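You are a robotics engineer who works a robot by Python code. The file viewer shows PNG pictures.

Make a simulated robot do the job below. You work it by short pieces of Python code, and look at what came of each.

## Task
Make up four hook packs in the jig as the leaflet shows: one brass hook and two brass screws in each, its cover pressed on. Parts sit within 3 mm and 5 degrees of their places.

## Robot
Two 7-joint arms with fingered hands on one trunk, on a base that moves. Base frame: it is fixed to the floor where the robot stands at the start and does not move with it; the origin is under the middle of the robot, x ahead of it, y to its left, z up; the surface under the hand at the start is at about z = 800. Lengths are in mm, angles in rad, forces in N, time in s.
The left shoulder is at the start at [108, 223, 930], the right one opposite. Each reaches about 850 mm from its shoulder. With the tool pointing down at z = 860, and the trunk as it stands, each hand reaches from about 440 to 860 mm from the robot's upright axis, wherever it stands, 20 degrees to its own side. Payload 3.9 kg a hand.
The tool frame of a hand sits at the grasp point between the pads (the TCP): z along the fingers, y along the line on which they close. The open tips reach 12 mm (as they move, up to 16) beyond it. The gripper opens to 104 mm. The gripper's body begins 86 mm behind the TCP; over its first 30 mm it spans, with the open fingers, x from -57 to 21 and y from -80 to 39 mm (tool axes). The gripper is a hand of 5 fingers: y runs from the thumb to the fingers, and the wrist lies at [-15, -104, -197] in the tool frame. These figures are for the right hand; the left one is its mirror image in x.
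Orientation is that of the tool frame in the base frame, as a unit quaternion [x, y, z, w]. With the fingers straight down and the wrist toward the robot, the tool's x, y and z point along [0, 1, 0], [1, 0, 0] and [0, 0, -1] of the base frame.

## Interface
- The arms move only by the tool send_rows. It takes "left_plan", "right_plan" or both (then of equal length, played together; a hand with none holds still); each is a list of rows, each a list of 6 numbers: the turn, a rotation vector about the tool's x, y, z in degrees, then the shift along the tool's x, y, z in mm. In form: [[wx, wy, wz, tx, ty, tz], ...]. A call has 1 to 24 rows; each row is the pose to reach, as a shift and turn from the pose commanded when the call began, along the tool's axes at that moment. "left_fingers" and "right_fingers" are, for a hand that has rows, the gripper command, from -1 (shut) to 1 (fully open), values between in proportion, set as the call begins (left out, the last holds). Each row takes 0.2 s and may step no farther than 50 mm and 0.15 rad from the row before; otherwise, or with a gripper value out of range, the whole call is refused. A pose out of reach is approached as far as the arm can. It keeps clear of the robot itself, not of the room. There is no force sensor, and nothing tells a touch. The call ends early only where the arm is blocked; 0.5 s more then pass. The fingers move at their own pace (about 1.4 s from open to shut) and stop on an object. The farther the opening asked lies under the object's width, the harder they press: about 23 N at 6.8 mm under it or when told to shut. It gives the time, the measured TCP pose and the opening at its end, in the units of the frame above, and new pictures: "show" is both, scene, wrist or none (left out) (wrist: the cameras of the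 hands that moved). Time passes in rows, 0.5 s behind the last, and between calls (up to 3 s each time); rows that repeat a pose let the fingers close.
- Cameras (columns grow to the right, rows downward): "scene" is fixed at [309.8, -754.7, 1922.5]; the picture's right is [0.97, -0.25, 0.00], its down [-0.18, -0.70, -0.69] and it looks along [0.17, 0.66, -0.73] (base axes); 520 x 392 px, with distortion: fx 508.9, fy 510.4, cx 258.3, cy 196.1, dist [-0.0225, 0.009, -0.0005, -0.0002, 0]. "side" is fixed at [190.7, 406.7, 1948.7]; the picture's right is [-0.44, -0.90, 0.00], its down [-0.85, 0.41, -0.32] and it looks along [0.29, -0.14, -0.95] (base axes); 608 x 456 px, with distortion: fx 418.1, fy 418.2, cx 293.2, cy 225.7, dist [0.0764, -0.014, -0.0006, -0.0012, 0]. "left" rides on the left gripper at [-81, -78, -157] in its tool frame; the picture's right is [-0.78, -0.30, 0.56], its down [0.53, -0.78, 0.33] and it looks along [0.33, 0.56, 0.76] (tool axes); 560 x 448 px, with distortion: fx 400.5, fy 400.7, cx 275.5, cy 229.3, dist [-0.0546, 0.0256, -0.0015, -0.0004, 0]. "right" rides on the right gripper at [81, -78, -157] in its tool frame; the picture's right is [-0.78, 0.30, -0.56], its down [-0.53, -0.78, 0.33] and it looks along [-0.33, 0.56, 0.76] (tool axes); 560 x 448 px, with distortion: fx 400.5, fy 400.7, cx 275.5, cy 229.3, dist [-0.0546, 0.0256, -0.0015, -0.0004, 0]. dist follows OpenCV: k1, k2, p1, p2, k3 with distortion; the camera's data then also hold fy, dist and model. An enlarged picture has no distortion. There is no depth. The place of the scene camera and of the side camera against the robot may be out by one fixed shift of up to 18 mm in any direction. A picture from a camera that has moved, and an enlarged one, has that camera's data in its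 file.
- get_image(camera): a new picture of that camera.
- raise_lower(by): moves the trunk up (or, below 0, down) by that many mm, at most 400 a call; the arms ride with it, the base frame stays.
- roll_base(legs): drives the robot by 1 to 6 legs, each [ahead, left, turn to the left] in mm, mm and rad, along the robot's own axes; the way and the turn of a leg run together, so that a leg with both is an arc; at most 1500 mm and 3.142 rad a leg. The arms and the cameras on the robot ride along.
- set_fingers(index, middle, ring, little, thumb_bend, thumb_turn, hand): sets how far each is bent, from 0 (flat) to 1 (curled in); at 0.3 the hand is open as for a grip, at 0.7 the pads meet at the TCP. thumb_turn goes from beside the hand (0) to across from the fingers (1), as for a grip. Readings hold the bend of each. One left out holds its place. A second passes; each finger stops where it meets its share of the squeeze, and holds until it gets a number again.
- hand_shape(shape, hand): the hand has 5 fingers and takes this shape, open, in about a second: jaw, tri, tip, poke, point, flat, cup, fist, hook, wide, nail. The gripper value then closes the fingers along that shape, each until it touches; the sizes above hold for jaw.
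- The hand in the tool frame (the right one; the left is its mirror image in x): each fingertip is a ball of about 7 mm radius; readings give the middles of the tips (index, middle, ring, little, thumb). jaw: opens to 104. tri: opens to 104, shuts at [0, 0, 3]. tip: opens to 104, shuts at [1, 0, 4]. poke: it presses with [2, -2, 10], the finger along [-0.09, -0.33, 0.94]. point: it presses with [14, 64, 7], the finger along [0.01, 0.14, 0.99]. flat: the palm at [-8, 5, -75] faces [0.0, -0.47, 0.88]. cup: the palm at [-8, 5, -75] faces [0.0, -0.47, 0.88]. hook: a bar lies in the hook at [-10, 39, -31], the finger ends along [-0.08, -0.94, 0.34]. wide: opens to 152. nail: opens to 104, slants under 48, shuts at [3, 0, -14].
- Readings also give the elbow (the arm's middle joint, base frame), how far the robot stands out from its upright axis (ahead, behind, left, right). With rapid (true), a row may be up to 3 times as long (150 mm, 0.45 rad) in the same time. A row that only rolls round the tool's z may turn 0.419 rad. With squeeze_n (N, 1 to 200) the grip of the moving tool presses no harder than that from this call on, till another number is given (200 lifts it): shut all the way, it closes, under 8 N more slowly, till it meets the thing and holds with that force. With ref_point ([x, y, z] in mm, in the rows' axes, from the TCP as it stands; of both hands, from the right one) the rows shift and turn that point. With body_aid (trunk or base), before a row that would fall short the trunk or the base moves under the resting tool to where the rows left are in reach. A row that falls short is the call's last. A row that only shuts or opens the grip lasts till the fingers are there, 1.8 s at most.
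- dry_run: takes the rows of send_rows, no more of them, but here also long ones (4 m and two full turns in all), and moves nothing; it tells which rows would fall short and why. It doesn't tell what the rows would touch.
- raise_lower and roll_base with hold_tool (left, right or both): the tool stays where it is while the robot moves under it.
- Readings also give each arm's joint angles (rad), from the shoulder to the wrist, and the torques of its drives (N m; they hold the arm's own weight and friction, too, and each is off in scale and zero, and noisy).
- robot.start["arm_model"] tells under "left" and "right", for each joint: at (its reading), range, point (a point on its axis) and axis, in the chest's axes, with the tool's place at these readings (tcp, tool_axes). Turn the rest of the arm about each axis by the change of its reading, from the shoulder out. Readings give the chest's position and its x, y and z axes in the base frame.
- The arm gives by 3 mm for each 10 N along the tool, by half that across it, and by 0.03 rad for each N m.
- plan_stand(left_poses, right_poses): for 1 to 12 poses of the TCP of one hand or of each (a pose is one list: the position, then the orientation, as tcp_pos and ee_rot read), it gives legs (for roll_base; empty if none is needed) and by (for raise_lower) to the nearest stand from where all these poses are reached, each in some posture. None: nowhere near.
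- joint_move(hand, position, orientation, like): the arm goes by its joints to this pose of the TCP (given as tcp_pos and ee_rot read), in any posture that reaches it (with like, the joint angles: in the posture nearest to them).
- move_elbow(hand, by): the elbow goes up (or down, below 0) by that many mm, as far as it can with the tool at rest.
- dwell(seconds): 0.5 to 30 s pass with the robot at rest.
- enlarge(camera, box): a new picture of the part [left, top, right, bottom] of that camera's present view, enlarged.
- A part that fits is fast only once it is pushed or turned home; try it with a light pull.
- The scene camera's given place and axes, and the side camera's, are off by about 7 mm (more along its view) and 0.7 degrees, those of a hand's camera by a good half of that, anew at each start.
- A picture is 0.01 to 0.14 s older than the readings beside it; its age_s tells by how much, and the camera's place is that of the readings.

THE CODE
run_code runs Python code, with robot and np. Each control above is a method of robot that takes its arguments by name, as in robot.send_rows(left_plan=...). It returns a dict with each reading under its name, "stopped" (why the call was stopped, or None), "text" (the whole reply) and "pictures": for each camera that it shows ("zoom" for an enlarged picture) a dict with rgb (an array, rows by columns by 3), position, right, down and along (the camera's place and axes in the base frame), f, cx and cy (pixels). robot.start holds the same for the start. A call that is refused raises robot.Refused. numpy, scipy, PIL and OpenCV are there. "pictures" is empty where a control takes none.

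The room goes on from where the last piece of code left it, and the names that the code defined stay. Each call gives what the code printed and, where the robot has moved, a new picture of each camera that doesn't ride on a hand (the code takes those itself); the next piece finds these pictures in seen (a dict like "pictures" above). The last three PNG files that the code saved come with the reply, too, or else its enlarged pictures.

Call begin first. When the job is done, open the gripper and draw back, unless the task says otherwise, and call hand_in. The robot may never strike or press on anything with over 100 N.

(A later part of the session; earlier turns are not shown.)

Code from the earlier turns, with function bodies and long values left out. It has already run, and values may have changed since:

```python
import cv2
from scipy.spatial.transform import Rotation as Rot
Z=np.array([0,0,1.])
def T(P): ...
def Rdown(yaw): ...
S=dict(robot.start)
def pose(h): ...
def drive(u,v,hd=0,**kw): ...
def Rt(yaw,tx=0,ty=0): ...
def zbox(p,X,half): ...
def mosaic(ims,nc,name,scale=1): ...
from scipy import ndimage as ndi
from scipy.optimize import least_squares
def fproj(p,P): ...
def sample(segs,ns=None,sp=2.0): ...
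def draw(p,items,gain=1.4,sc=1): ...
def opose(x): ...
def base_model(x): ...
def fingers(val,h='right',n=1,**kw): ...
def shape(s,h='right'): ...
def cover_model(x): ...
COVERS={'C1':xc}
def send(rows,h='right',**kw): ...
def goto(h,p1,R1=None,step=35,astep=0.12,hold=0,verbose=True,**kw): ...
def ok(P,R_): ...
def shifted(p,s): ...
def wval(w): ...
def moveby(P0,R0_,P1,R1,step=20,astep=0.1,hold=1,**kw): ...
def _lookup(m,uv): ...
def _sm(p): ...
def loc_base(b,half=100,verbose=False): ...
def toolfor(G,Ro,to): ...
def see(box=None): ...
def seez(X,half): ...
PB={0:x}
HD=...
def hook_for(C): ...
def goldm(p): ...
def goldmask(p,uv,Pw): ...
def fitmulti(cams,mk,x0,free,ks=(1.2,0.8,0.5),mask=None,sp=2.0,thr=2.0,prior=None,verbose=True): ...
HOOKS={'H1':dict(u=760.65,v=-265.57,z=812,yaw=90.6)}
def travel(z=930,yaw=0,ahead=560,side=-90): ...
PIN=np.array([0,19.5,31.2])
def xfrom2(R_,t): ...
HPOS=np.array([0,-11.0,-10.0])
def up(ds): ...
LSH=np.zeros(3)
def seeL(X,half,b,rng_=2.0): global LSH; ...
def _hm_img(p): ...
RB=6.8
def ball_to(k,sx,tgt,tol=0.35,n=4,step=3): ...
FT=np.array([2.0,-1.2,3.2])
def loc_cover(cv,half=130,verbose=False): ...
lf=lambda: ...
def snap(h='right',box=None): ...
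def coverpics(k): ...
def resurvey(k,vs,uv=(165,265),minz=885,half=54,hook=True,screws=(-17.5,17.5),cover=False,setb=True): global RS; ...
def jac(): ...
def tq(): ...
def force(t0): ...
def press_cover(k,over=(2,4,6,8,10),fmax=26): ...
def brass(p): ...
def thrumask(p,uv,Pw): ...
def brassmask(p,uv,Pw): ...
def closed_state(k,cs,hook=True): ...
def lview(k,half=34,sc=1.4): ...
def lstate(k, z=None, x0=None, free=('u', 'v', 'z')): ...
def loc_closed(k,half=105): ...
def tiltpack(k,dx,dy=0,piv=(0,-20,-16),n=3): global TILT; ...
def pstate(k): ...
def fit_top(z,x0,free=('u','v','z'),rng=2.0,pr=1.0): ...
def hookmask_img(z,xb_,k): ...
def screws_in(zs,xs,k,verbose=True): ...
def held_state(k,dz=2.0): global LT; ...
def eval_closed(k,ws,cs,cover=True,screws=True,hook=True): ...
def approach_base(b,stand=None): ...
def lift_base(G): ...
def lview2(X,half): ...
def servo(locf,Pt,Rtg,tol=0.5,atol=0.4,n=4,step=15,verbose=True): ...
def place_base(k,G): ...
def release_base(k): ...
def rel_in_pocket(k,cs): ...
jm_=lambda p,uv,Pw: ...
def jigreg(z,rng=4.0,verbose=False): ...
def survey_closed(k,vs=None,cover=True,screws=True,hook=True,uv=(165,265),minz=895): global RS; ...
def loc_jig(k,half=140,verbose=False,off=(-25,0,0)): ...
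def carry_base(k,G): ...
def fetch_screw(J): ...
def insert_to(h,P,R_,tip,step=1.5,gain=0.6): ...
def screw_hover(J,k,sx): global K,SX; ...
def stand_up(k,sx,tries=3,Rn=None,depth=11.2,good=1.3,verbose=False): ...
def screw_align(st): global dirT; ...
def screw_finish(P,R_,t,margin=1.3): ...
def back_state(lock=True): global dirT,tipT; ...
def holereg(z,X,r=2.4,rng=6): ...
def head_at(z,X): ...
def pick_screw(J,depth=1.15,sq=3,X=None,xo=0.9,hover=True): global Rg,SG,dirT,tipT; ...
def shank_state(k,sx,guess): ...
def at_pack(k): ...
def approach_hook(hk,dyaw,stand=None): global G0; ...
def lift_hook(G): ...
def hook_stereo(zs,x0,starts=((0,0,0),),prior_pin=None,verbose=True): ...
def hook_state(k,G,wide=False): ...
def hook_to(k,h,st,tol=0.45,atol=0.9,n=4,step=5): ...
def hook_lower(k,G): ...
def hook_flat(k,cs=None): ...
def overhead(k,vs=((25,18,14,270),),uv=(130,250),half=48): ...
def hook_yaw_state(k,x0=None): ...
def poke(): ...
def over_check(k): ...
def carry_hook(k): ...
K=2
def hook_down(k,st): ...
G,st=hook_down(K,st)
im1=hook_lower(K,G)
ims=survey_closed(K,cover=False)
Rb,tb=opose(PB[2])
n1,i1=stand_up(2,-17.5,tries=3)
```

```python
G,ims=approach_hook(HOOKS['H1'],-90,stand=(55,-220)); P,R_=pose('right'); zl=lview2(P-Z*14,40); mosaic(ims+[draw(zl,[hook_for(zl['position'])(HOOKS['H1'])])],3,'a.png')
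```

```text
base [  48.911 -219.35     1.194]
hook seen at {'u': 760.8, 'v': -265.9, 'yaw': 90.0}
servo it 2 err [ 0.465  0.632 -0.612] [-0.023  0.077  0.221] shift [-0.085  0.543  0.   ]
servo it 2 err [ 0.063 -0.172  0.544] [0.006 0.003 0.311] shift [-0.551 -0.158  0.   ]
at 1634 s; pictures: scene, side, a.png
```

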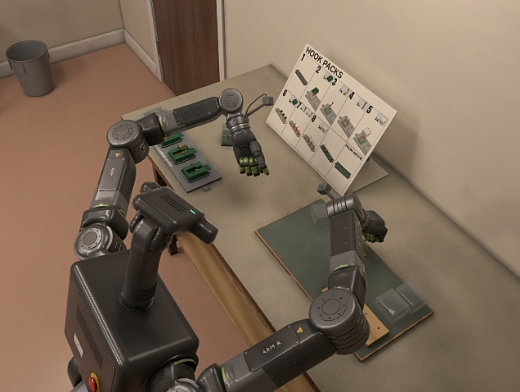

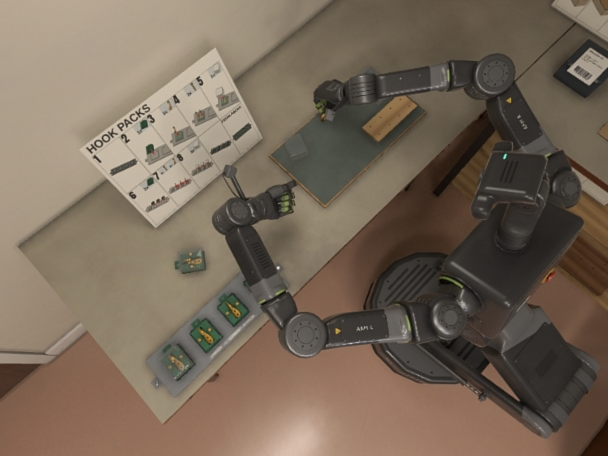

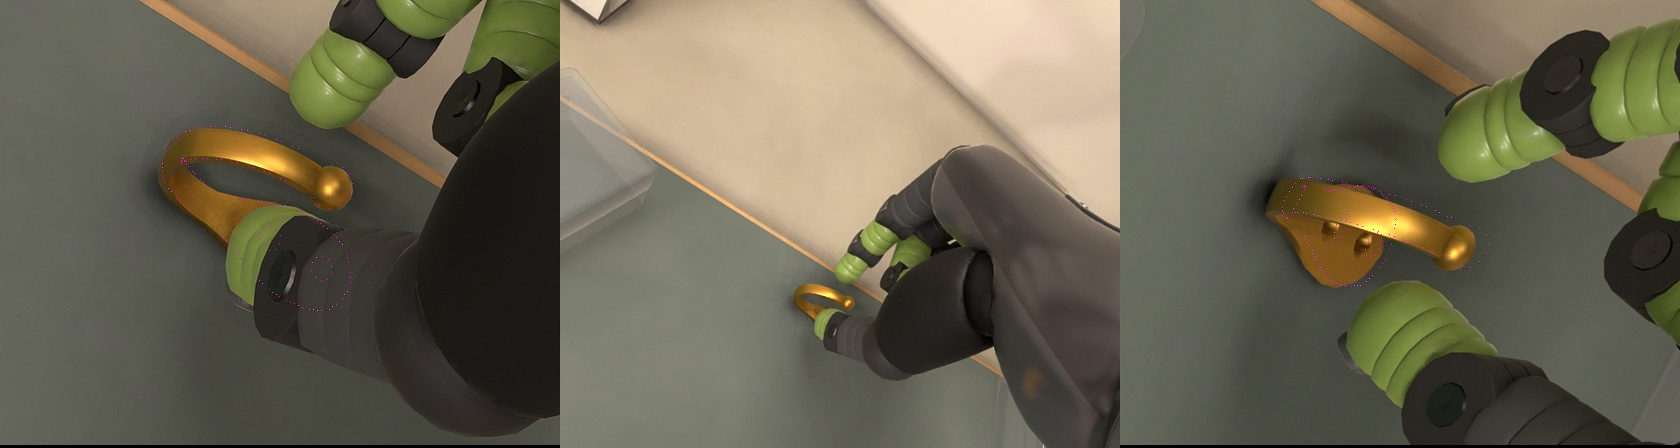

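```python
up((-0.3,-0.5,-0.5)); G0=G=(G[0],G[1]-[0,0,0.4])
fingers(-1,n=1,squeeze_n=6); send([[0]*6]*4); print(S['right_fingertips'][0],S['right_fingertips'][4])
up((1.5,3,6,10,16,25,40,55,55)); P,R_=pose('right'); p,z=seez(P-Z*18,62); zl=lview2(P-Z*18,40)
mosaic([draw(zz,[hook_for(zz['position'])(xfrom2(R_@G[0],P+R_@G[1]))]) for zz in(z,zl)],2,'a.png')
```

```text
[1.9, 3.5, 3.2] [-0.3, -10.7, 3.1]
at 1639 s; pictures: scene, side, a.png
```

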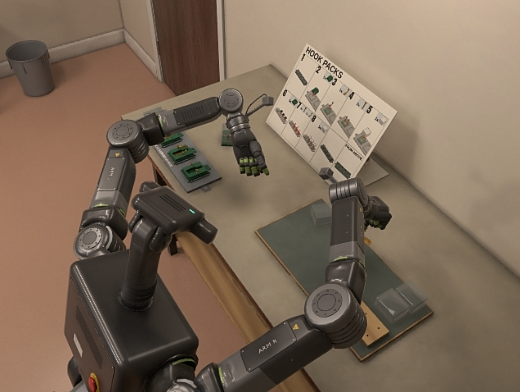

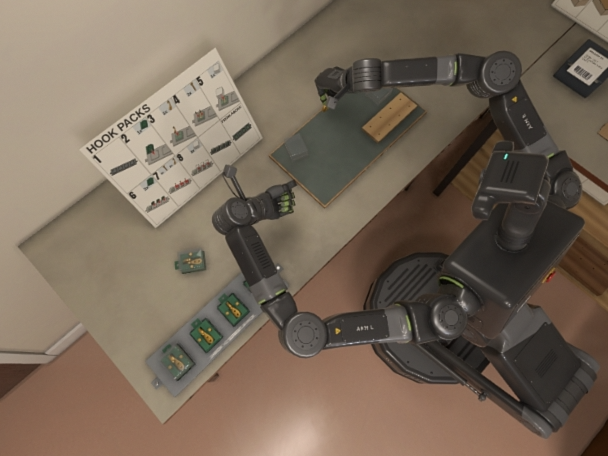

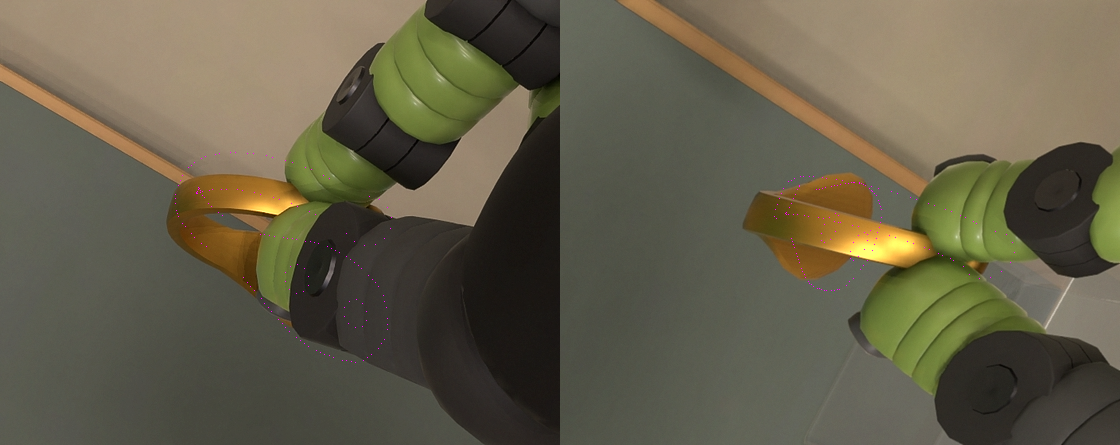

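```python
G0=(G0[0],G0[1]+[0,-3.0,0]); K=3; st=carry_hook(K); print(S['right_fingertips'][0],S['right_fingertips'][4]); mosaic(st[4],2,'a.png')
```

```text
base [-39.261 293.707  -0.353]
right at [524.014 248.745 901.2  ] err [0.201 1.632 0.362] rot err [ 0.108  0.023 -0.028] w 0.0
fit n 77 inl 58 med 0.103 {'u': 507.46, 'v': 248.0, 'z': 859.26, 'yaw': 19.77, 'rx': 10.79, 'ry': 26.14}
hook vs seat [ 2.17  2.39 43.26] [ 6.  27.6 16.9] | in hand [-18.    0.4  40.6] [ 27.4   6.1 -17. ]
hook vs seat [ 0.94  2.08 43.95] [ 5.4 28.  15.2] | in hand [-18.3  -0.8  39.9] [ 27.8   5.5 -15.2]
[0.2, 5.2, 3.6] [0.1, -8.6, 3.0]
at 1651 s; pictures: scene, side, a.png
```

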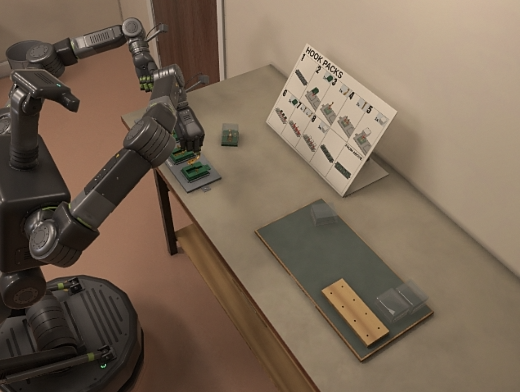

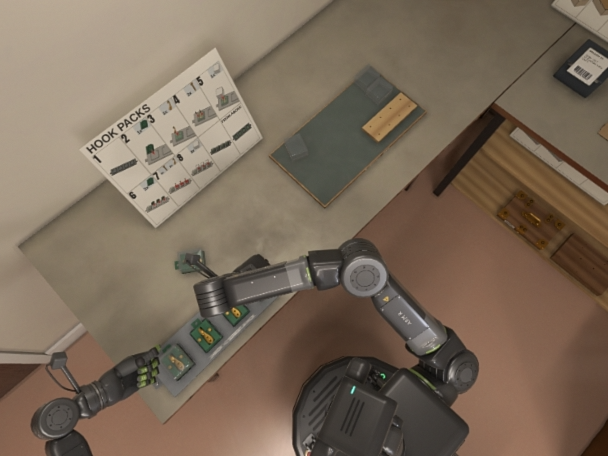

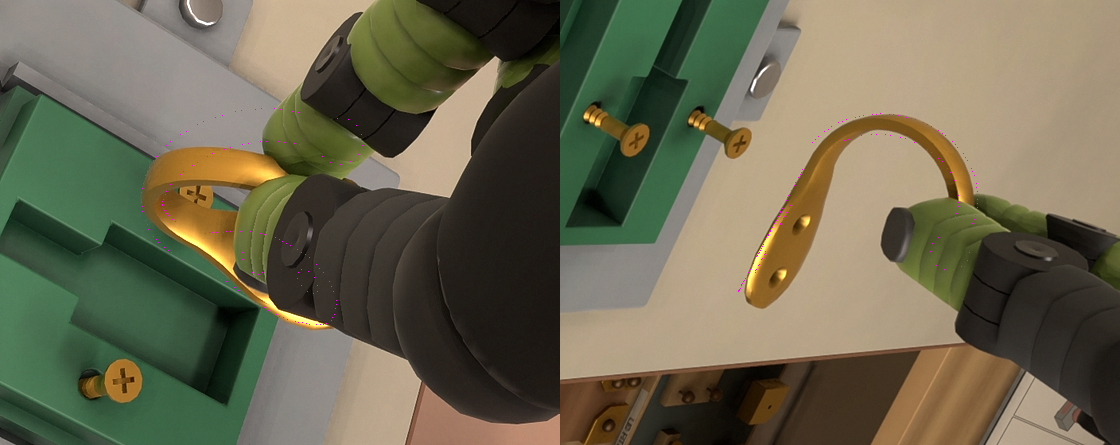

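```python
def hook_views(k,G):
    Rb,tb=opose(PB[k]); p,z,P,R_,s=loc_base(PB[k]); cen=P+R_@(G[1]+G[0]@[0,8,12])
    zt=shifted(see(zbox(p,cen-s,62)),s); zb=seeL(tb+Z*5,42,PB[k]); pl=snap('left'); off=zb['position']-pl['position']; pl=shifted(pl,off); zl=shifted(snap('left',zbox(pl,cen,40)),off)
    return P,R_,zt,zl,s
P,R_,zt,zl,s=hook_views(3,G0); print(T(s),LSH)
x0=xfrom2(R_@G0[0],P+R_@G0[1]); out=[]
for z in(zt,zl):
    gm=ndi.binary_opening(goldm(z)|(brass(z)&(_sm(z)[...,0]>200))); im=draw(z,[hook_for(z['position'])(x0),base_model(dict(PB[3],toponly=True))]); out.append(im); m=np.zeros_like(im); m[gm]=(255,200,0); m[_hm_img(z)]=(0,0,255); out.append(m)
mosaic(out,2,'a.png')
```

```text
[ 1.324  0.109 -0.904] [ 3.51  -6.147 -2.675]
at 1651 s; pictures: a.png
```

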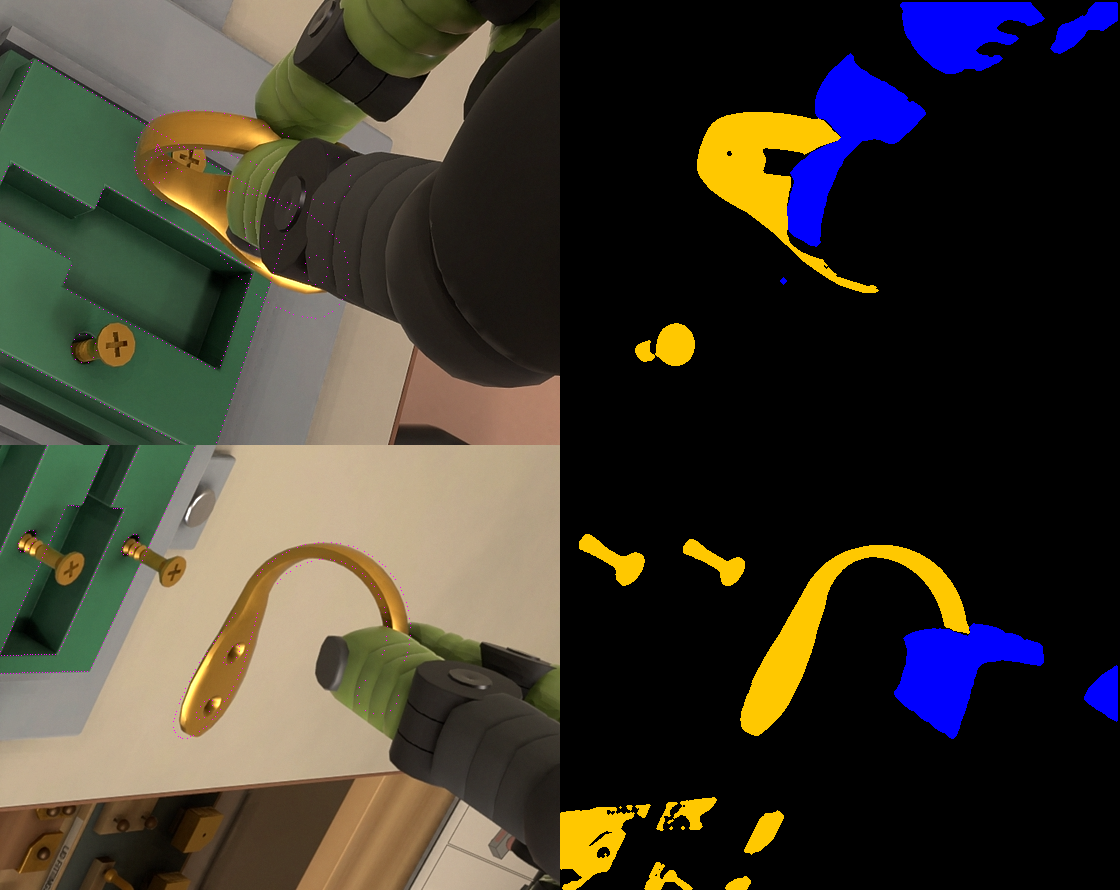

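```python
def hook_stereo(zs,x0,starts=((0,0,0),),prior_pin=None,verbose=True):
    data=[]
    for z in zs:
        pxmm=z['f']/np.linalg.norm(opose(x0)[1]-z['position']); gm=ndi.binary_opening(goldm(z)|(brass(z)&(_sm(z)[...,0]>200)))
        g=_sm(z); dk=ndi.binary_opening((g.max(2)<75)&(g[...,1]<g[...,0]*1.04+1)&~gm,iterations=4)
        hm=~ndi.binary_dilation(_hm_img(z)|dk,iterations=2); z['_hh']=ndi.binary_erosion(hm,iterations=2,border_value=1)
        data.append((z,(ndi.distance_transform_edt(~gm)-ndi.distance_transform_edt(gm)).astype(np.float32)/pxmm,hm))
    R0_,t0_=opose(x0); pin=t0_+R0_@PIN
    Pm=sample(hook_for(zs[0]['position'])(x0)[0][:16],sp=2)[0]; Pb=np.array([[0,HD['by'],HD['bz']]]); Pband=np.array([[0,HD['cy']+HD['R']*np.cos(a),HD['cz']+HD['R']*np.sin(a)] for a in np.radians(np.linspace(-85,70,12))])
    def un(v):
        Ro=R0_@Rot.from_rotvec(np.radians(v[:3])).as_matrix(); return Ro,pin+v[3:]-Ro@PIN
    def res(v):
        Ro,t=un(v); out=[]
        for z,sdf,hm in data:
            for Q,tv,w in((Pm,-0.3,1),(Pb,-3.0,1),(Pband,-1.6,1.5)):
                uv=fproj(z,Q@Ro.T+t); d=ndi.map_coordinates(sdf,[uv[:,1],uv[:,0]],order=1,mode='nearest')-tv
                if tv<-1: d=np.maximum(d,0)
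                out.append(np.where(_lookup(hm,uv),d*w,0.3))
        out.append(v[3:]/2.0); out.append(v[:3]/15); return np.concatenate(out)
    best=None
    for a in starts:
        s=least_squares(res,[*a,0,0,0],loss='soft_l1',f_scale=0.5,x_scale=[2,2,2,1,1,1],max_nfev=30)
        if best is None or s.cost<best.cost: best=s
    return fitmulti(zs,hook_for,xfrom2(*un(best.x)),['u','v','z','yaw','rx','ry'],ks=(1.0,0.6),mask=lambda p,uv,Pw: goldmask(p,uv,Pw)&_lookup(p['_hh'],uv),verbose=verbose)
st=hook_state(3,G0,True); st=hook_state(3,st[0]); mosaic(st[4],2,'a.png')
```

```text
fit n 103 inl 75 med 0.130 {'u': 506.29, 'v': 247.13, 'z': 863.55, 'yaw': 6.01, 'rx': -0.17, 'ry': -1.28}
hook vs seat [ 3.04  1.22 47.56] [-0.1 -1.3  6. ] | in hand [-19.2   1.3  36.3] [-1.4 -0.1 -6.1]
hook vs seat [ 3.06  1.21 47.55] [-0.1 -1.3  6. ] | in hand [-19.2   1.3  36.3] [-1.5 -0.1 -6.1]
at 1651 s; pictures: a.png
```

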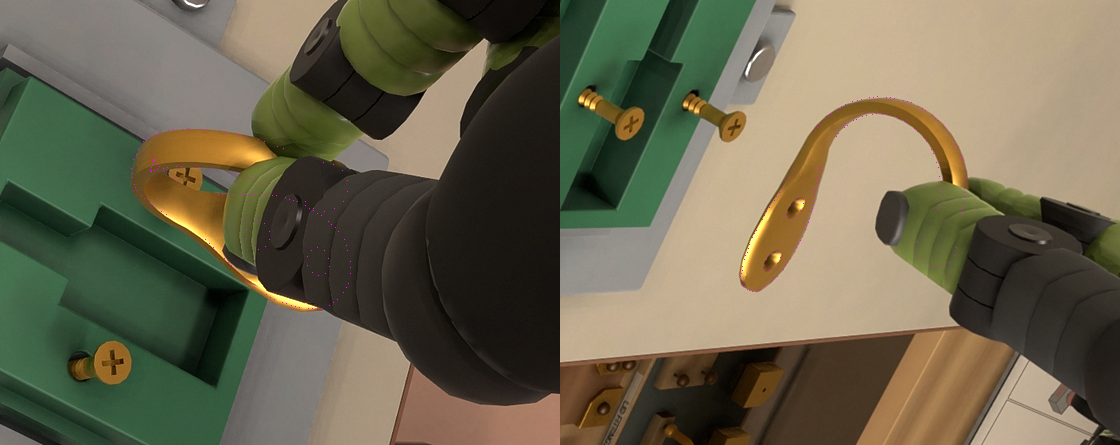

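```python
G,st=hook_down(K,st); mosaic(st[4],2,'a.png')
```

```text
hook vs seat [ 0.11  1.05 39.17] [0.1 0.3 0.4] | in hand [-19.    1.1  36.1] [-1.4 -0.1 -6.2]
hook vs seat [-0.28 -0.13 25.54] [ 0.1  0.1 -0.7] | in hand [-19.    1.1  36.2] [-1.6  0.1 -5.6]
hook vs seat [-0.03 -0.67 15.31] [-0.2 -1.2 -1.1] | in hand [-18.9   0.7  35.7] [-2.3 -0.1 -5. ]
at 1654 s; pictures: scene, side, a.png
```

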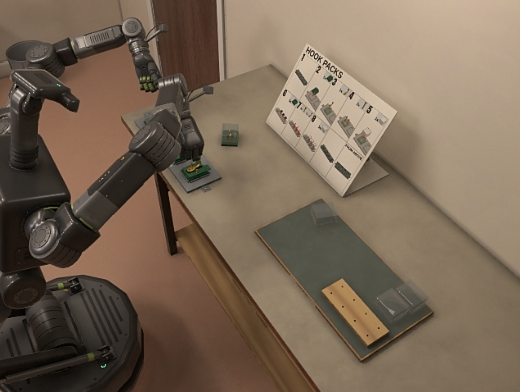

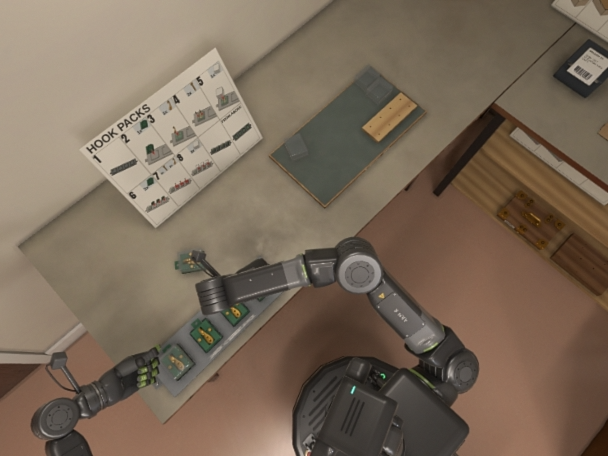

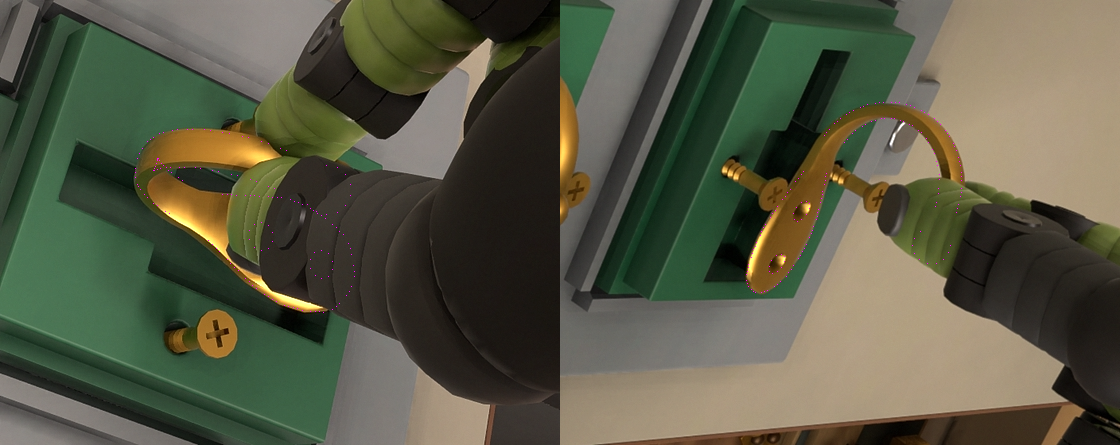

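```python
G=(G[0],G[1]+[0,-0.1,-0.2]); im1=hook_lower(K,G)
fingers(wval(13),n=3); send([[0]*6]*2); up((2,5,10,18,30,45,65,85))
goto('right',pose('right')[0],Rdown(-20),astep=0.12,verbose=False)
ims=survey_closed(K,cover=False); o=over_check(K); mosaic(im1+ims+[cv2.resize(o,(560,445))],3,'a.png')
```

```text
servo it 1 err [ 0.398  0.086 -0.023] [-0.264  0.04  -0.262] shift [ 1.419 -0.066 -1.034]
servo it 1 err [-0.192  0.005  0.058] [-0.337  0.049 -0.363] shift [ 1.005  0.011 -0.192]
held [ 0.087 -0.212  4.064] [-0.049 -0.337 -0.363]
hook vs seat [ 0.47 -0.92  0.64] [-2.1  2.3  1. ] | in hand [-20.1   1.4  34.7] [ 0.9 -2.3 -7.2]
expected (array([ 0.211,  0.165, -0.603]), array([-0.069, -0.296, -0.306]))
base in pocket [-0.14 -0.12  0.06] yaw -0.50 tilt -0.03 -0.17 [265, 282, 265]
hook off [-0.16 -0.33 -0.07] [ 0.2 -0.2  1.9]
  screw -17.5 head [-0.34 -0.31 12.13] lean [-0.1  0.1] = 0.1 tip [-0.32 -0.33] heads [[-0.3, -0.2], [-0.4, -0.2], [-0.5, -0.3]]
  screw 17.5 head [ 0.01 -0.36 12.2 ] lean [-0. -0.] = 0.0 tip [ 0.02 -0.35] heads [[0.2, -0.3], [-0.1, -0.2], [-0.1, -0.3]]
camera from [ 0.19 -0.01  1.  ]
pack 3 hook [ 0.27 -0.18  0.  ] yaw 2.0 heads [array([-0.05, -0.34]), array([ 0.26, -0.36])]
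at 1675 s; pictures: scene, side, a.png
```

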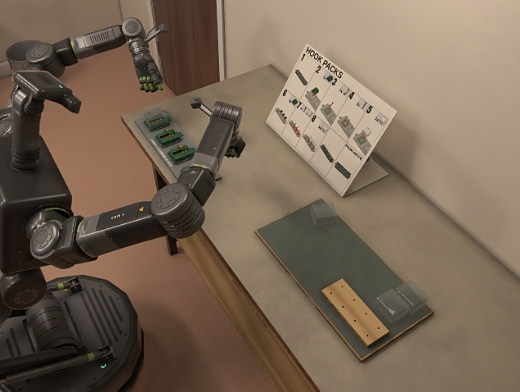

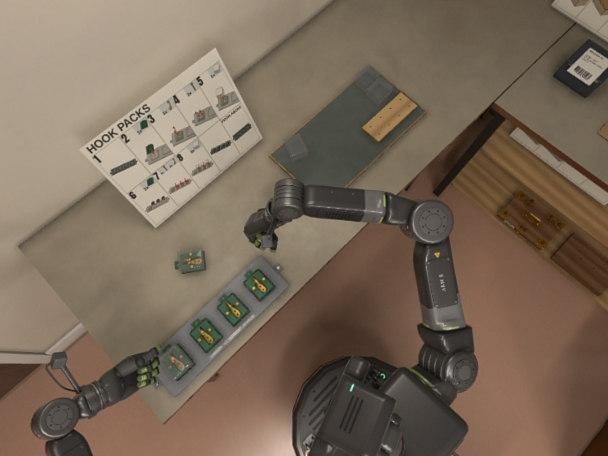

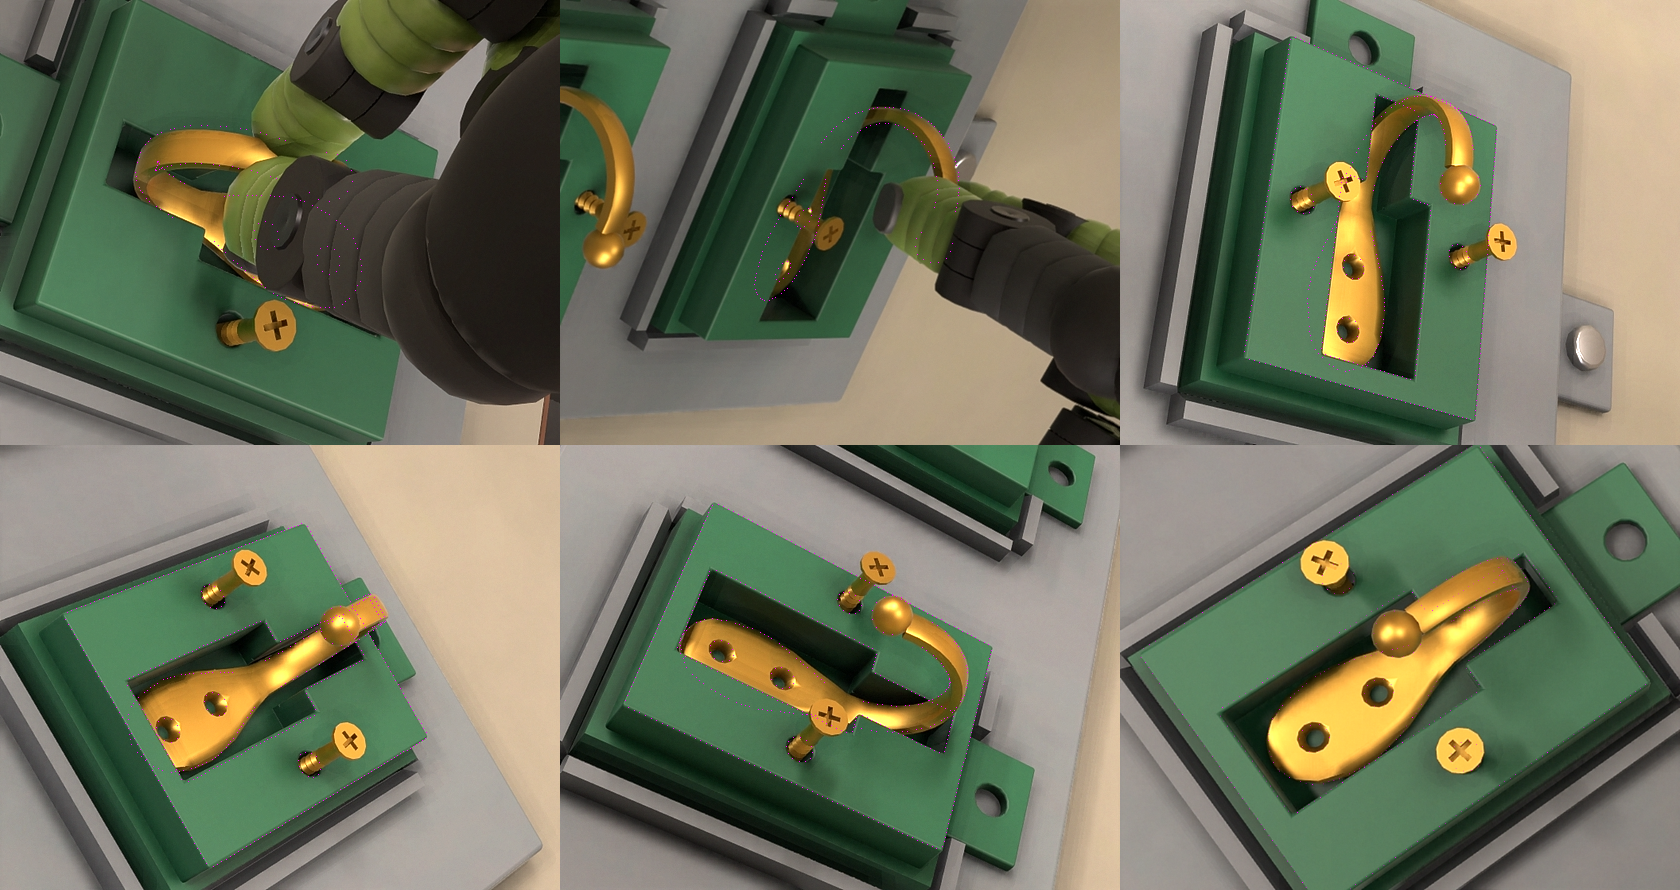

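```python
out=[]
for k in(2,1):
    at_pack(k); ims=survey_closed(k,cover=False); o=over_check(k); out+=[ims[0],ims[2],cv2.resize(o,(560,445))]
mosaic(out,3,'a.png')
```

```text
base [-36.631 388.851  -0.009]
base in pocket [-0.09 -0.42  0.07] yaw 0.07 tilt -0.09 -0.15 [255, 262, 254]
hook off [ 0.01 -0.91 -0.03] [-0.  -0.2 -0.1]
  screw -17.5 head [ 0.4   0.1  12.13] lean [-0.2 -0.1] = 0.3 tip [0.5  0.12] heads [[0.5, 0.2], [0.4, 0.1], [0.3, 0.2]]
  screw 17.5 head [ 0.03  0.42 12.21] lean [0.  0.3] = 0.3 tip [0.02 0.31] heads [[0.2, 0.5], [-0.1, 0.6], [-0.1, 0.5]]
camera from [ 0.18 -0.02  1.  ]
pack 2 hook [ 0.49 -0.65  0.  ] yaw -0.0 heads [array([0.75, 0.01]), array([0.28, 0.41])]
base [-35.052 484.968  -0.238]
base in pocket [ 0.09 -0.52 -0.03] yaw -0.02 tilt -0.03 -0.16 [270, 271, 261]
hook off [-0.96 -0.67 -0.07] [ 0.1 -0.2  0.2]
  screw -17.5 head [-0.17 -0.57 12.15] lean [-0.4 -0. ] = 0.4 tip [-0.03 -0.55] heads [[-0.1, -0.5], [-0.2, -0.4], [-0.3, -0.5]]
  screw 17.5 head [-0.65  0.51 12.22] lean [-0.2  0.1] = 0.2 tip [-0.55  0.49] heads [[-0.4, 0.6], [-0.7, 0.7], [-0.8, 0.6]]
camera from [ 0.2  -0.02  1.  ]
pack 1 hook [-0.63 -0.41  0.  ] yaw 0.1 heads [array([ 0.07, -0.61]), array([-0.44,  0.49])]
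at 1703 s; pictures: scene, side, a.png
```

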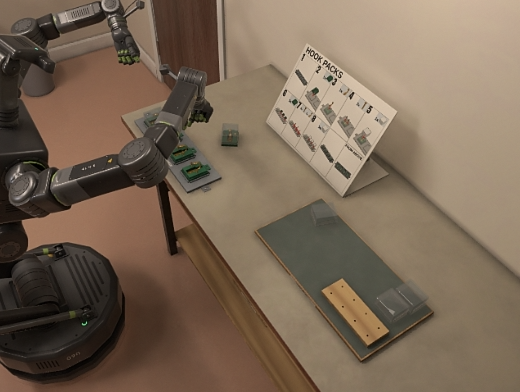

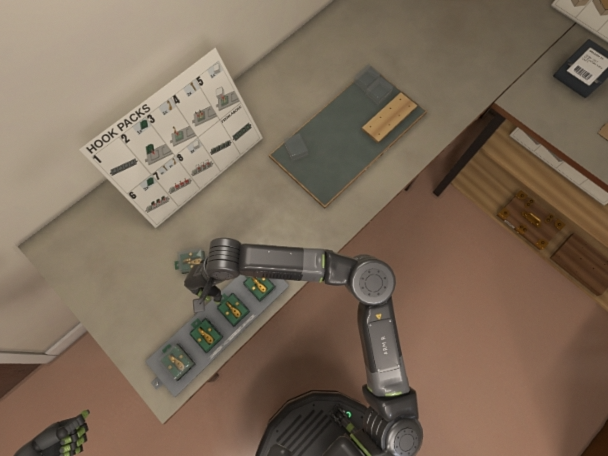

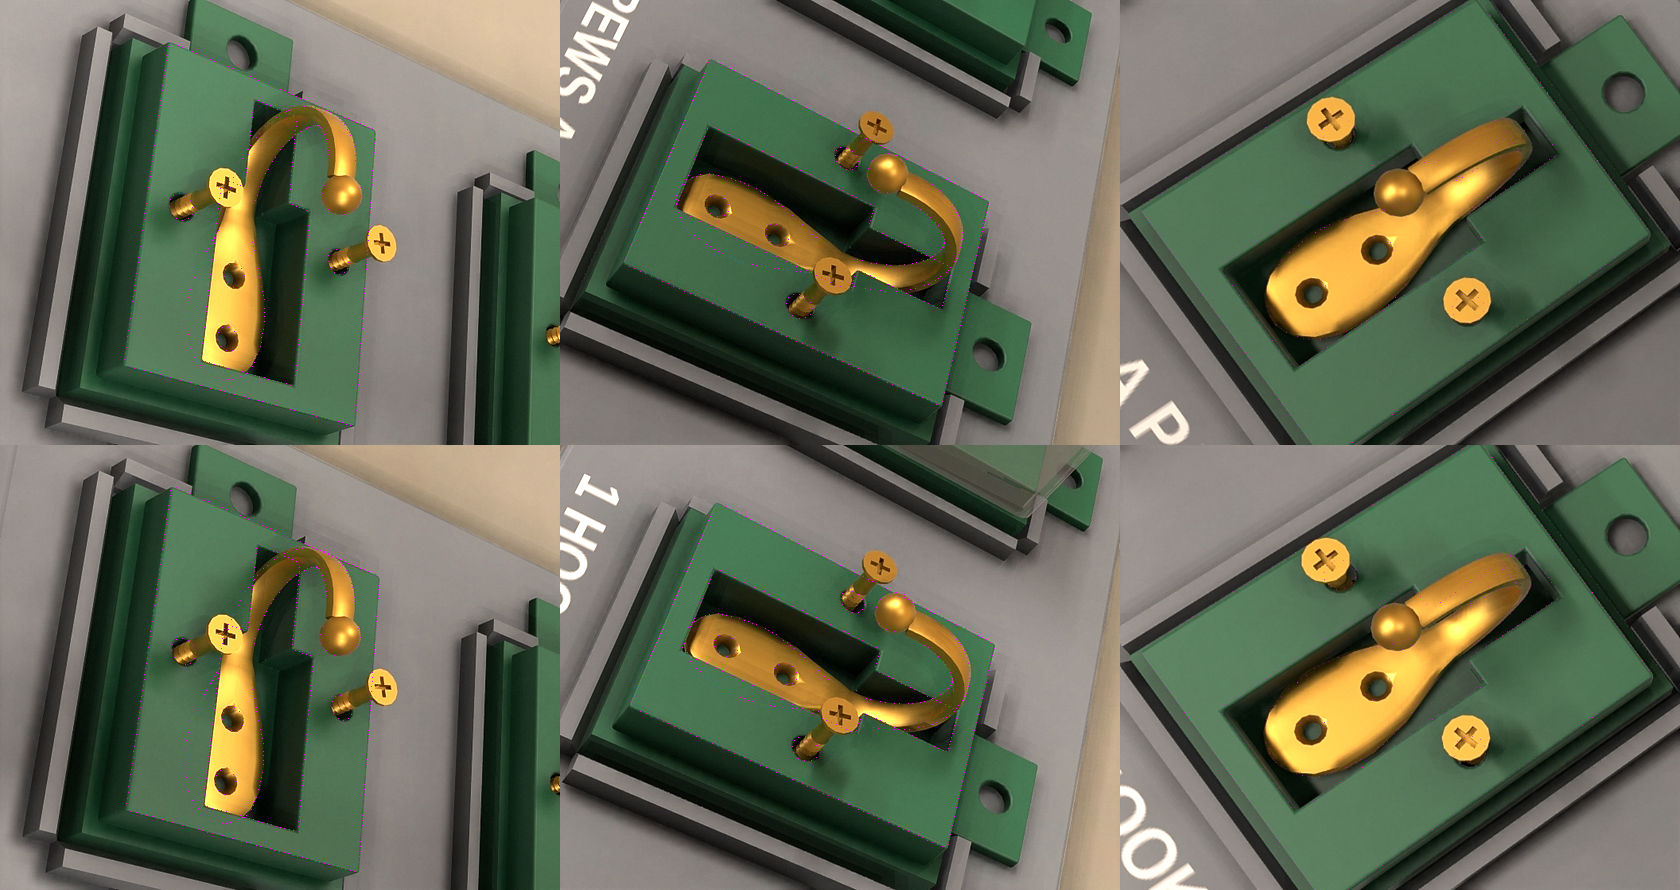

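```python
def lever(k,sx,goal,depth=11.1,Rn=None):
    import io,contextlib
    Rb,tb=opose(PB[k]); X=tb+Rb@[sx,0,0]; Rn=Rt(PB[k]['yaw'],-8,-8) if Rn is None else Rn
    def ss(g):
        with contextlib.redirect_stdout(io.StringIO()): o=shank_state(k,sx,g)
        print('   h',o[2].round(2),'n',o[3].round(1),'ball',(o[4]-[0,0,RB]).round(2)); return o
    P,R_=pose('right')
    if np.linalg.norm((P+R_@FT-X)[:2])>6 or P[2]>X[2]+45 or S['right_shape']!='poke':
        goto('right',X+Z*75-Rn@FT,Rn,hold=1,verbose=False); poke(); goto('right',X+Z*50-Rn@FT,Rn,hold=1,verbose=False); goto('right',X+Z*34-Rn@FT,Rn,hold=1,verbose=False)
    P,R_,h,n,c,im=ss(np.zeros(2)); aim=h+np.array([0,-0.3])
    with contextlib.redirect_stdout(io.StringIO()): ball_to(k,sx,np.r_[aim,12+RB+4],tol=0.8,n=2,step=5); P,R_,c,_,_=ball_to(k,sx,np.r_[aim,12+RB+1],tol=0.6,n=2)
    for it in range(5):
        if c[2]-RB<depth+0.25: break
        moveby(P,R_,P-Z*min(1.2,c[2]-RB-depth+0.1),R_,step=0.5,hold=2); P,R_,h,n,c,im=ss(h)
    goal=np.array(goal,float); u=goal/np.linalg.norm(goal)
    for it in range(8):
        if h@u>np.linalg.norm(goal)-0.1: break
        e=goal-h; d=e/np.linalg.norm(e)*0.4; dz=np.clip(depth-(c[2]-RB),-0.5,0.5); dz=dz*0.6 if abs(dz)>0.3 else 0
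        moveby(P,R_,P+Rb@np.r_[d,dz],R_,step=0.3,hold=2); P,R_,h,n,c,im=ss(h)
    up((0.5,1,2,3.5,6,10,15,15)); send([[0]*6]*10); return ss(h)
o=lever(1,-17.5,(0,-1.25))
n1,i1=stand_up(1,-17.5,tries=3); mosaic(o[5]+i1[-1],4,'a.png')
```

```text
h [ 0.04 -0.5 ] n [ 0.1 -0.1] ball [ 1.31  0.34 27.47]
   h [-0.3 -0.2] n [-0.3  0.8] ball [ 0.17 -0.42 11.73]
   h [-0.03 -0.61] n [ 0.2 -0.4] ball [ 0.56  0.09 11.  ]
   h [ 0.04 -1.26] n [ 0.9 -3.5] ball [ 0.66 -0.99 11.1 ]
   h [1.75 1.47] n [4.5 3.7] ball [ 0.15 -1.06 25.6 ]
start lean [4.4 3.7] head [1.72 1.46]
 try 0 steps 4 lean at lift [ 0.6 -0.6] head [ 0.15 -0.47]
  after [ 0.3 -0.5] head [ 0.03 -0.44]
RESULT lean 0.6 head [ 0.028 -0.436]
at 1738 s; pictures: scene, side, a.png
```

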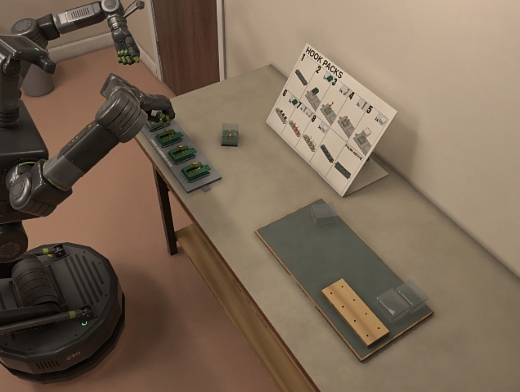

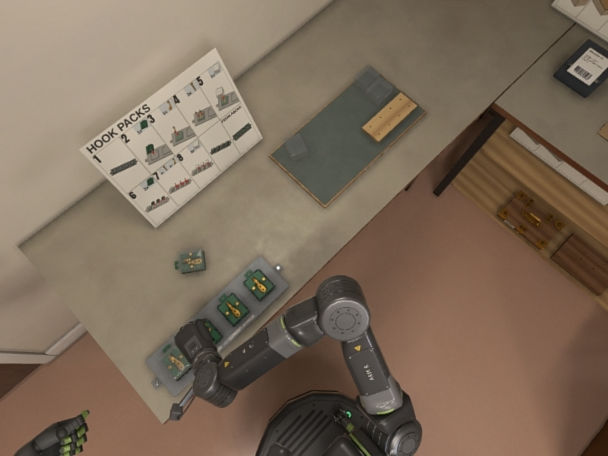

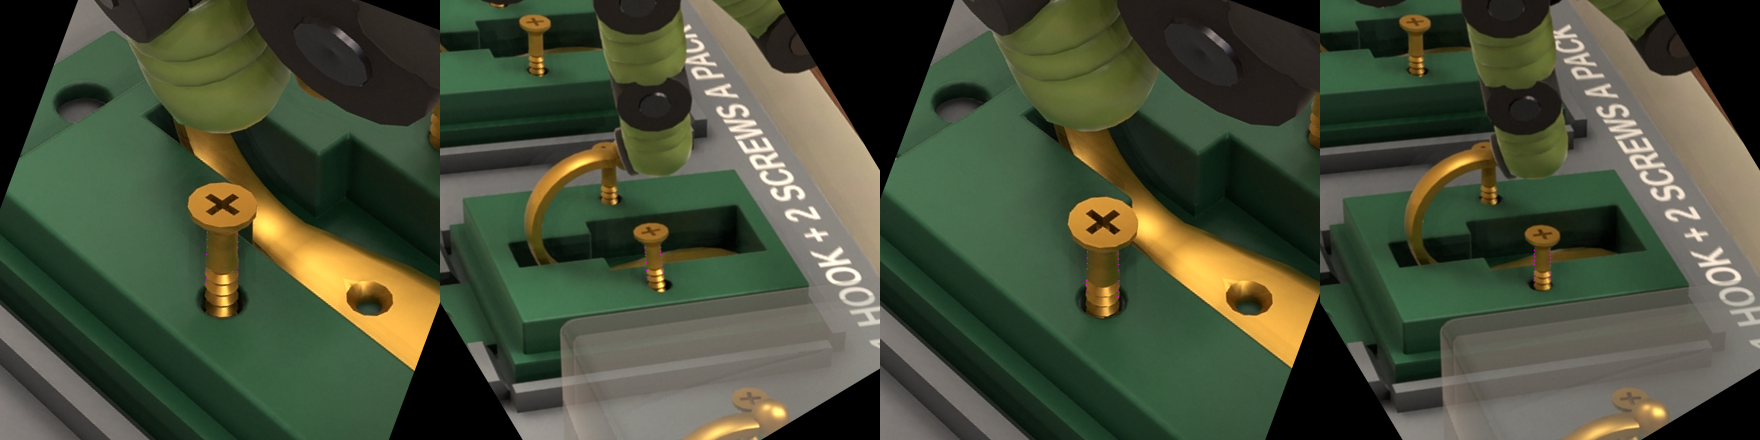

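```python
o=lever(1,-17.5,(0,-1.85))
n1,i1=stand_up(1,-17.5,tries=4); mosaic(o[5]+i1[-1],4,'a.png')
```

```text
h [ 0.02 -0.44] n [ 0.3 -0.5] ball [-0.46 -0.42 25.48]
   h [-0.03 -0.37] n [ 0.3 -0.2] ball [-0.22 -0.1  12.  ]
   h [ 0.23 -0.66] n [ 0.8 -0.7] ball [-0.26 -0.71 11.08]
   h [ 0.35 -0.59] n [ 0.9 -0.3] ball [-0.14 -0.64 11.19]
   h [-0.18 -0.73] n [-0.5 -0.9] ball [-0.78 -1.06 11.23]
   h [-0.26  0.24] n [-1.5 -1.1] ball [-0.6  -2.12 11.16]
   h [-0.16 -0.49] n [-1.3 -2.3] ball [-0.61 -2.07 11.25]
   h [-0.44 -1.09] n [-2.  -3.6] ball [-0.6  -2.06 11.14]
   h [ 0.13 -1.18] n [-0.6 -4.1] ball [-0.28 -3.02 11.19]
   h [-0.03 -1.23] n [-0.9 -4.1] ball [-0.29 -3.02 11.11]
   h [-1.89 -1.62] n [-7.5 -5.9] ball [-0.02 -3.91 11.16]
   h [-0.02 -2.13] n [-1.2 -7.6] ball [ 0.92 -3.47 25.24]
start lean [-1.2 -7.6] head [-0.03 -2.12]
 try 0 steps 1 lean at lift [-1.1 -0.4] head [ 0.06 -0.63]
  after [-5.5 -6.5] head [-1.48 -1.93]
 try 1 steps 13 lean at lift [ 0.8 -2. ] head [ 0.38 -0.91]
  after [-0.2 -2.1] head [-0.06 -1.02]
 try 2 steps 0 lean at lift [-1.1  0.2] head [-0.51 -0.12]
  after [0.4 3.9] head [0.1 1.5]
 try 3 steps 2 lean at lift [-1.1 -0.1] head [-0.4 -0.6]
  after [1.1 4.6] head [0.53 1.66]
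RESULT lean 4.7 head [0.534 1.657]
at 1820 s; pictures: scene, side, a.png
```

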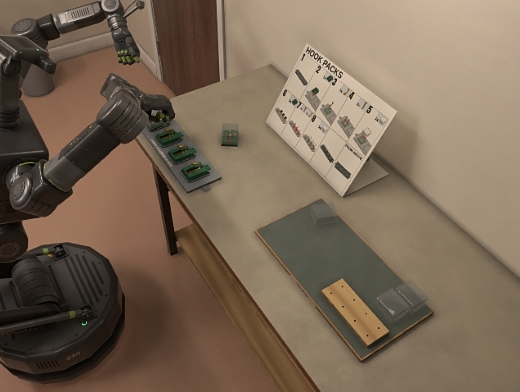

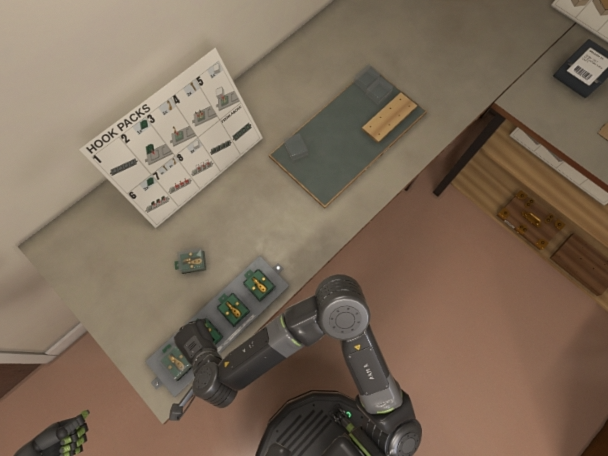

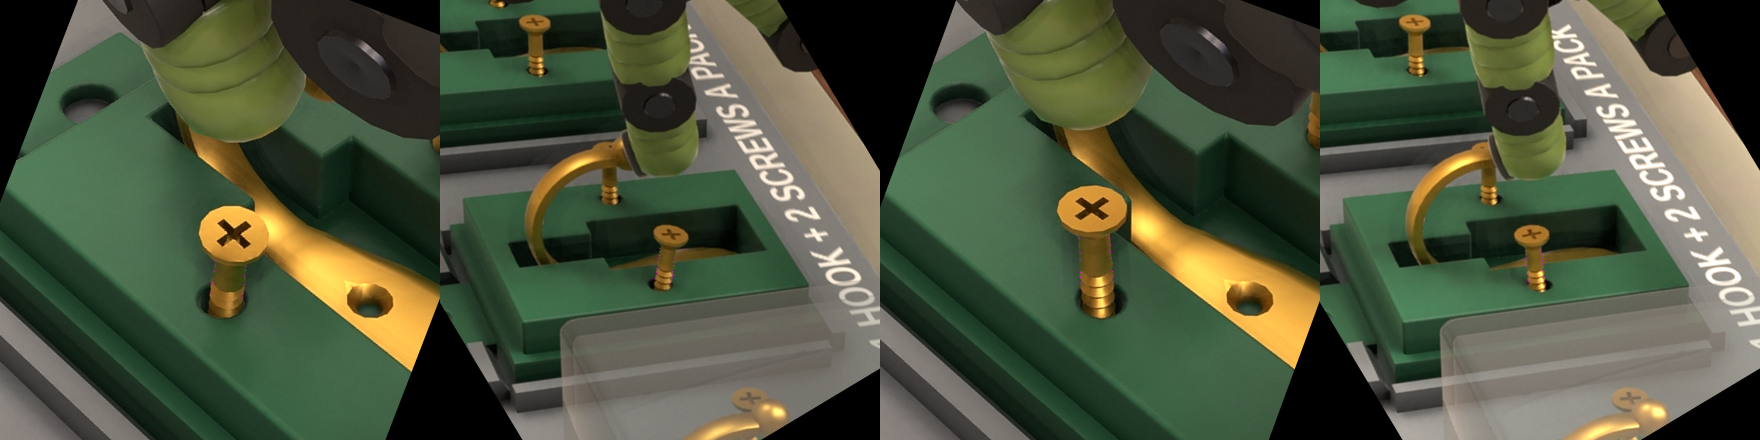

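```python
n1,i1=stand_up(1,-17.5,tries=5,good=1.1); mosaic(i1[-1],2,'a.png')
```

```text
start lean [1.1 4.5] head [0.52 1.65]
 try 0 steps 13 lean at lift [0.8 0.2] head [0.7  0.05]
  after [0.7 0. ] head [ 0.56 -0.11]
RESULT lean 0.7 head [ 0.559 -0.109]
at 1843 s; pictures: scene, side, a.png
```

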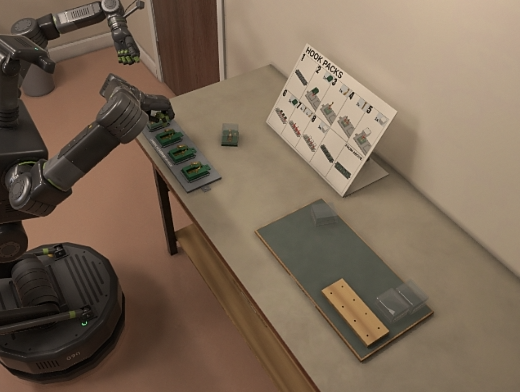

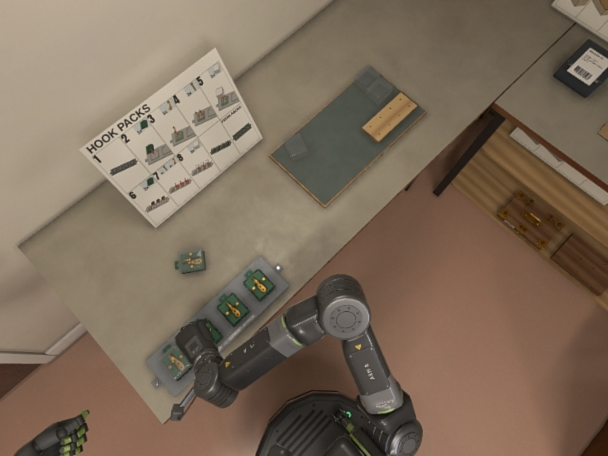

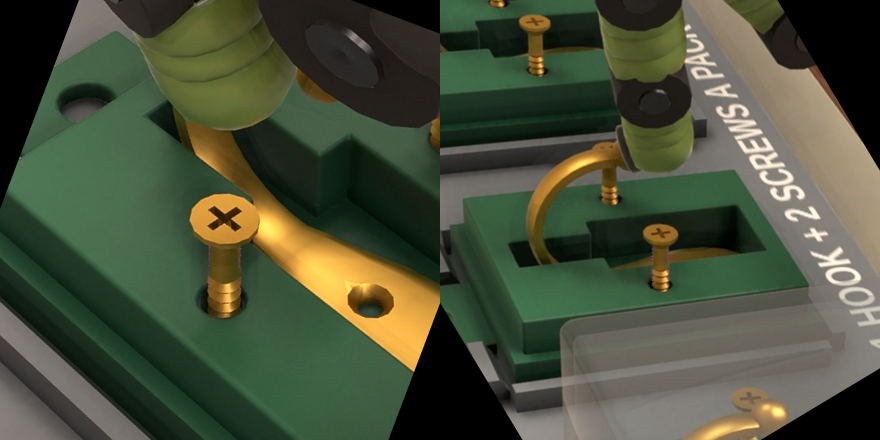

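```python
up((10,25,45)); ims=survey_closed(1,cover=False)
def approach_cover(cv,yaw,stand):
    P,R_=pose('right')
    if P[2]<915: up((10,25,40,min(60,925-P[2])))
    travel(z=940,side=-55); drive(*stand)
    send([[0]*6],squeeze_n=200); shape('tri'); fingers(wval(82),n=3)
    Rc,tc=opose(cv); Rg=Rdown(yaw); Pg=tc+Z*32.2; assert ok(Pg,Rg)
    goto('right',Pg+Z*90,Rg,hold=0,verbose=False); goto('right',Pg+Z*55,Rg,hold=2,verbose=False)
    p,z,P,R_,s=loc_cover(cv,verbose=True); print('shift',T(s))
    return Pg,Rg,[draw(z,[cover_model(cv)]),draw(p,[])]
Pg,Rg,i2=approach_cover(COVERS['C2'],COVERS['C2']['yaw'],(50,-60)); mosaic([ims[0]]+i2,3,'a.png')
```

```text
base in pocket [ 0.02 -0.66 -0.01] yaw -0.00 tilt -0.02 -0.14 [273, 274, 261]
hook off [-1.02 -0.98 -0.08] [ 0.1 -0.3  0.3]
  screw -17.5 head [ 0.37 -0.22 12.16] lean [ 0.1 -0.1] = 0.1 tip [ 0.33 -0.18] heads [[0.4, -0.2], [0.4, -0.1], [0.2, -0.1]]
  screw 17.5 head [-0.64  0.46 12.2 ] lean [-0.2  0. ] = 0.2 tip [-0.57  0.46] heads [[-0.4, 0.5], [-0.7, 0.6], [-0.8, 0.6]]
base [ 49.903 -58.378   0.048]
fit n 63 inl 49 med 0.098 {'u': 743.71, 'v': -109.31, 'yaw': -21.2}
shift [ 0.833 -0.218  0.   ]
at 1863 s; pictures: scene, side, a.png
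```

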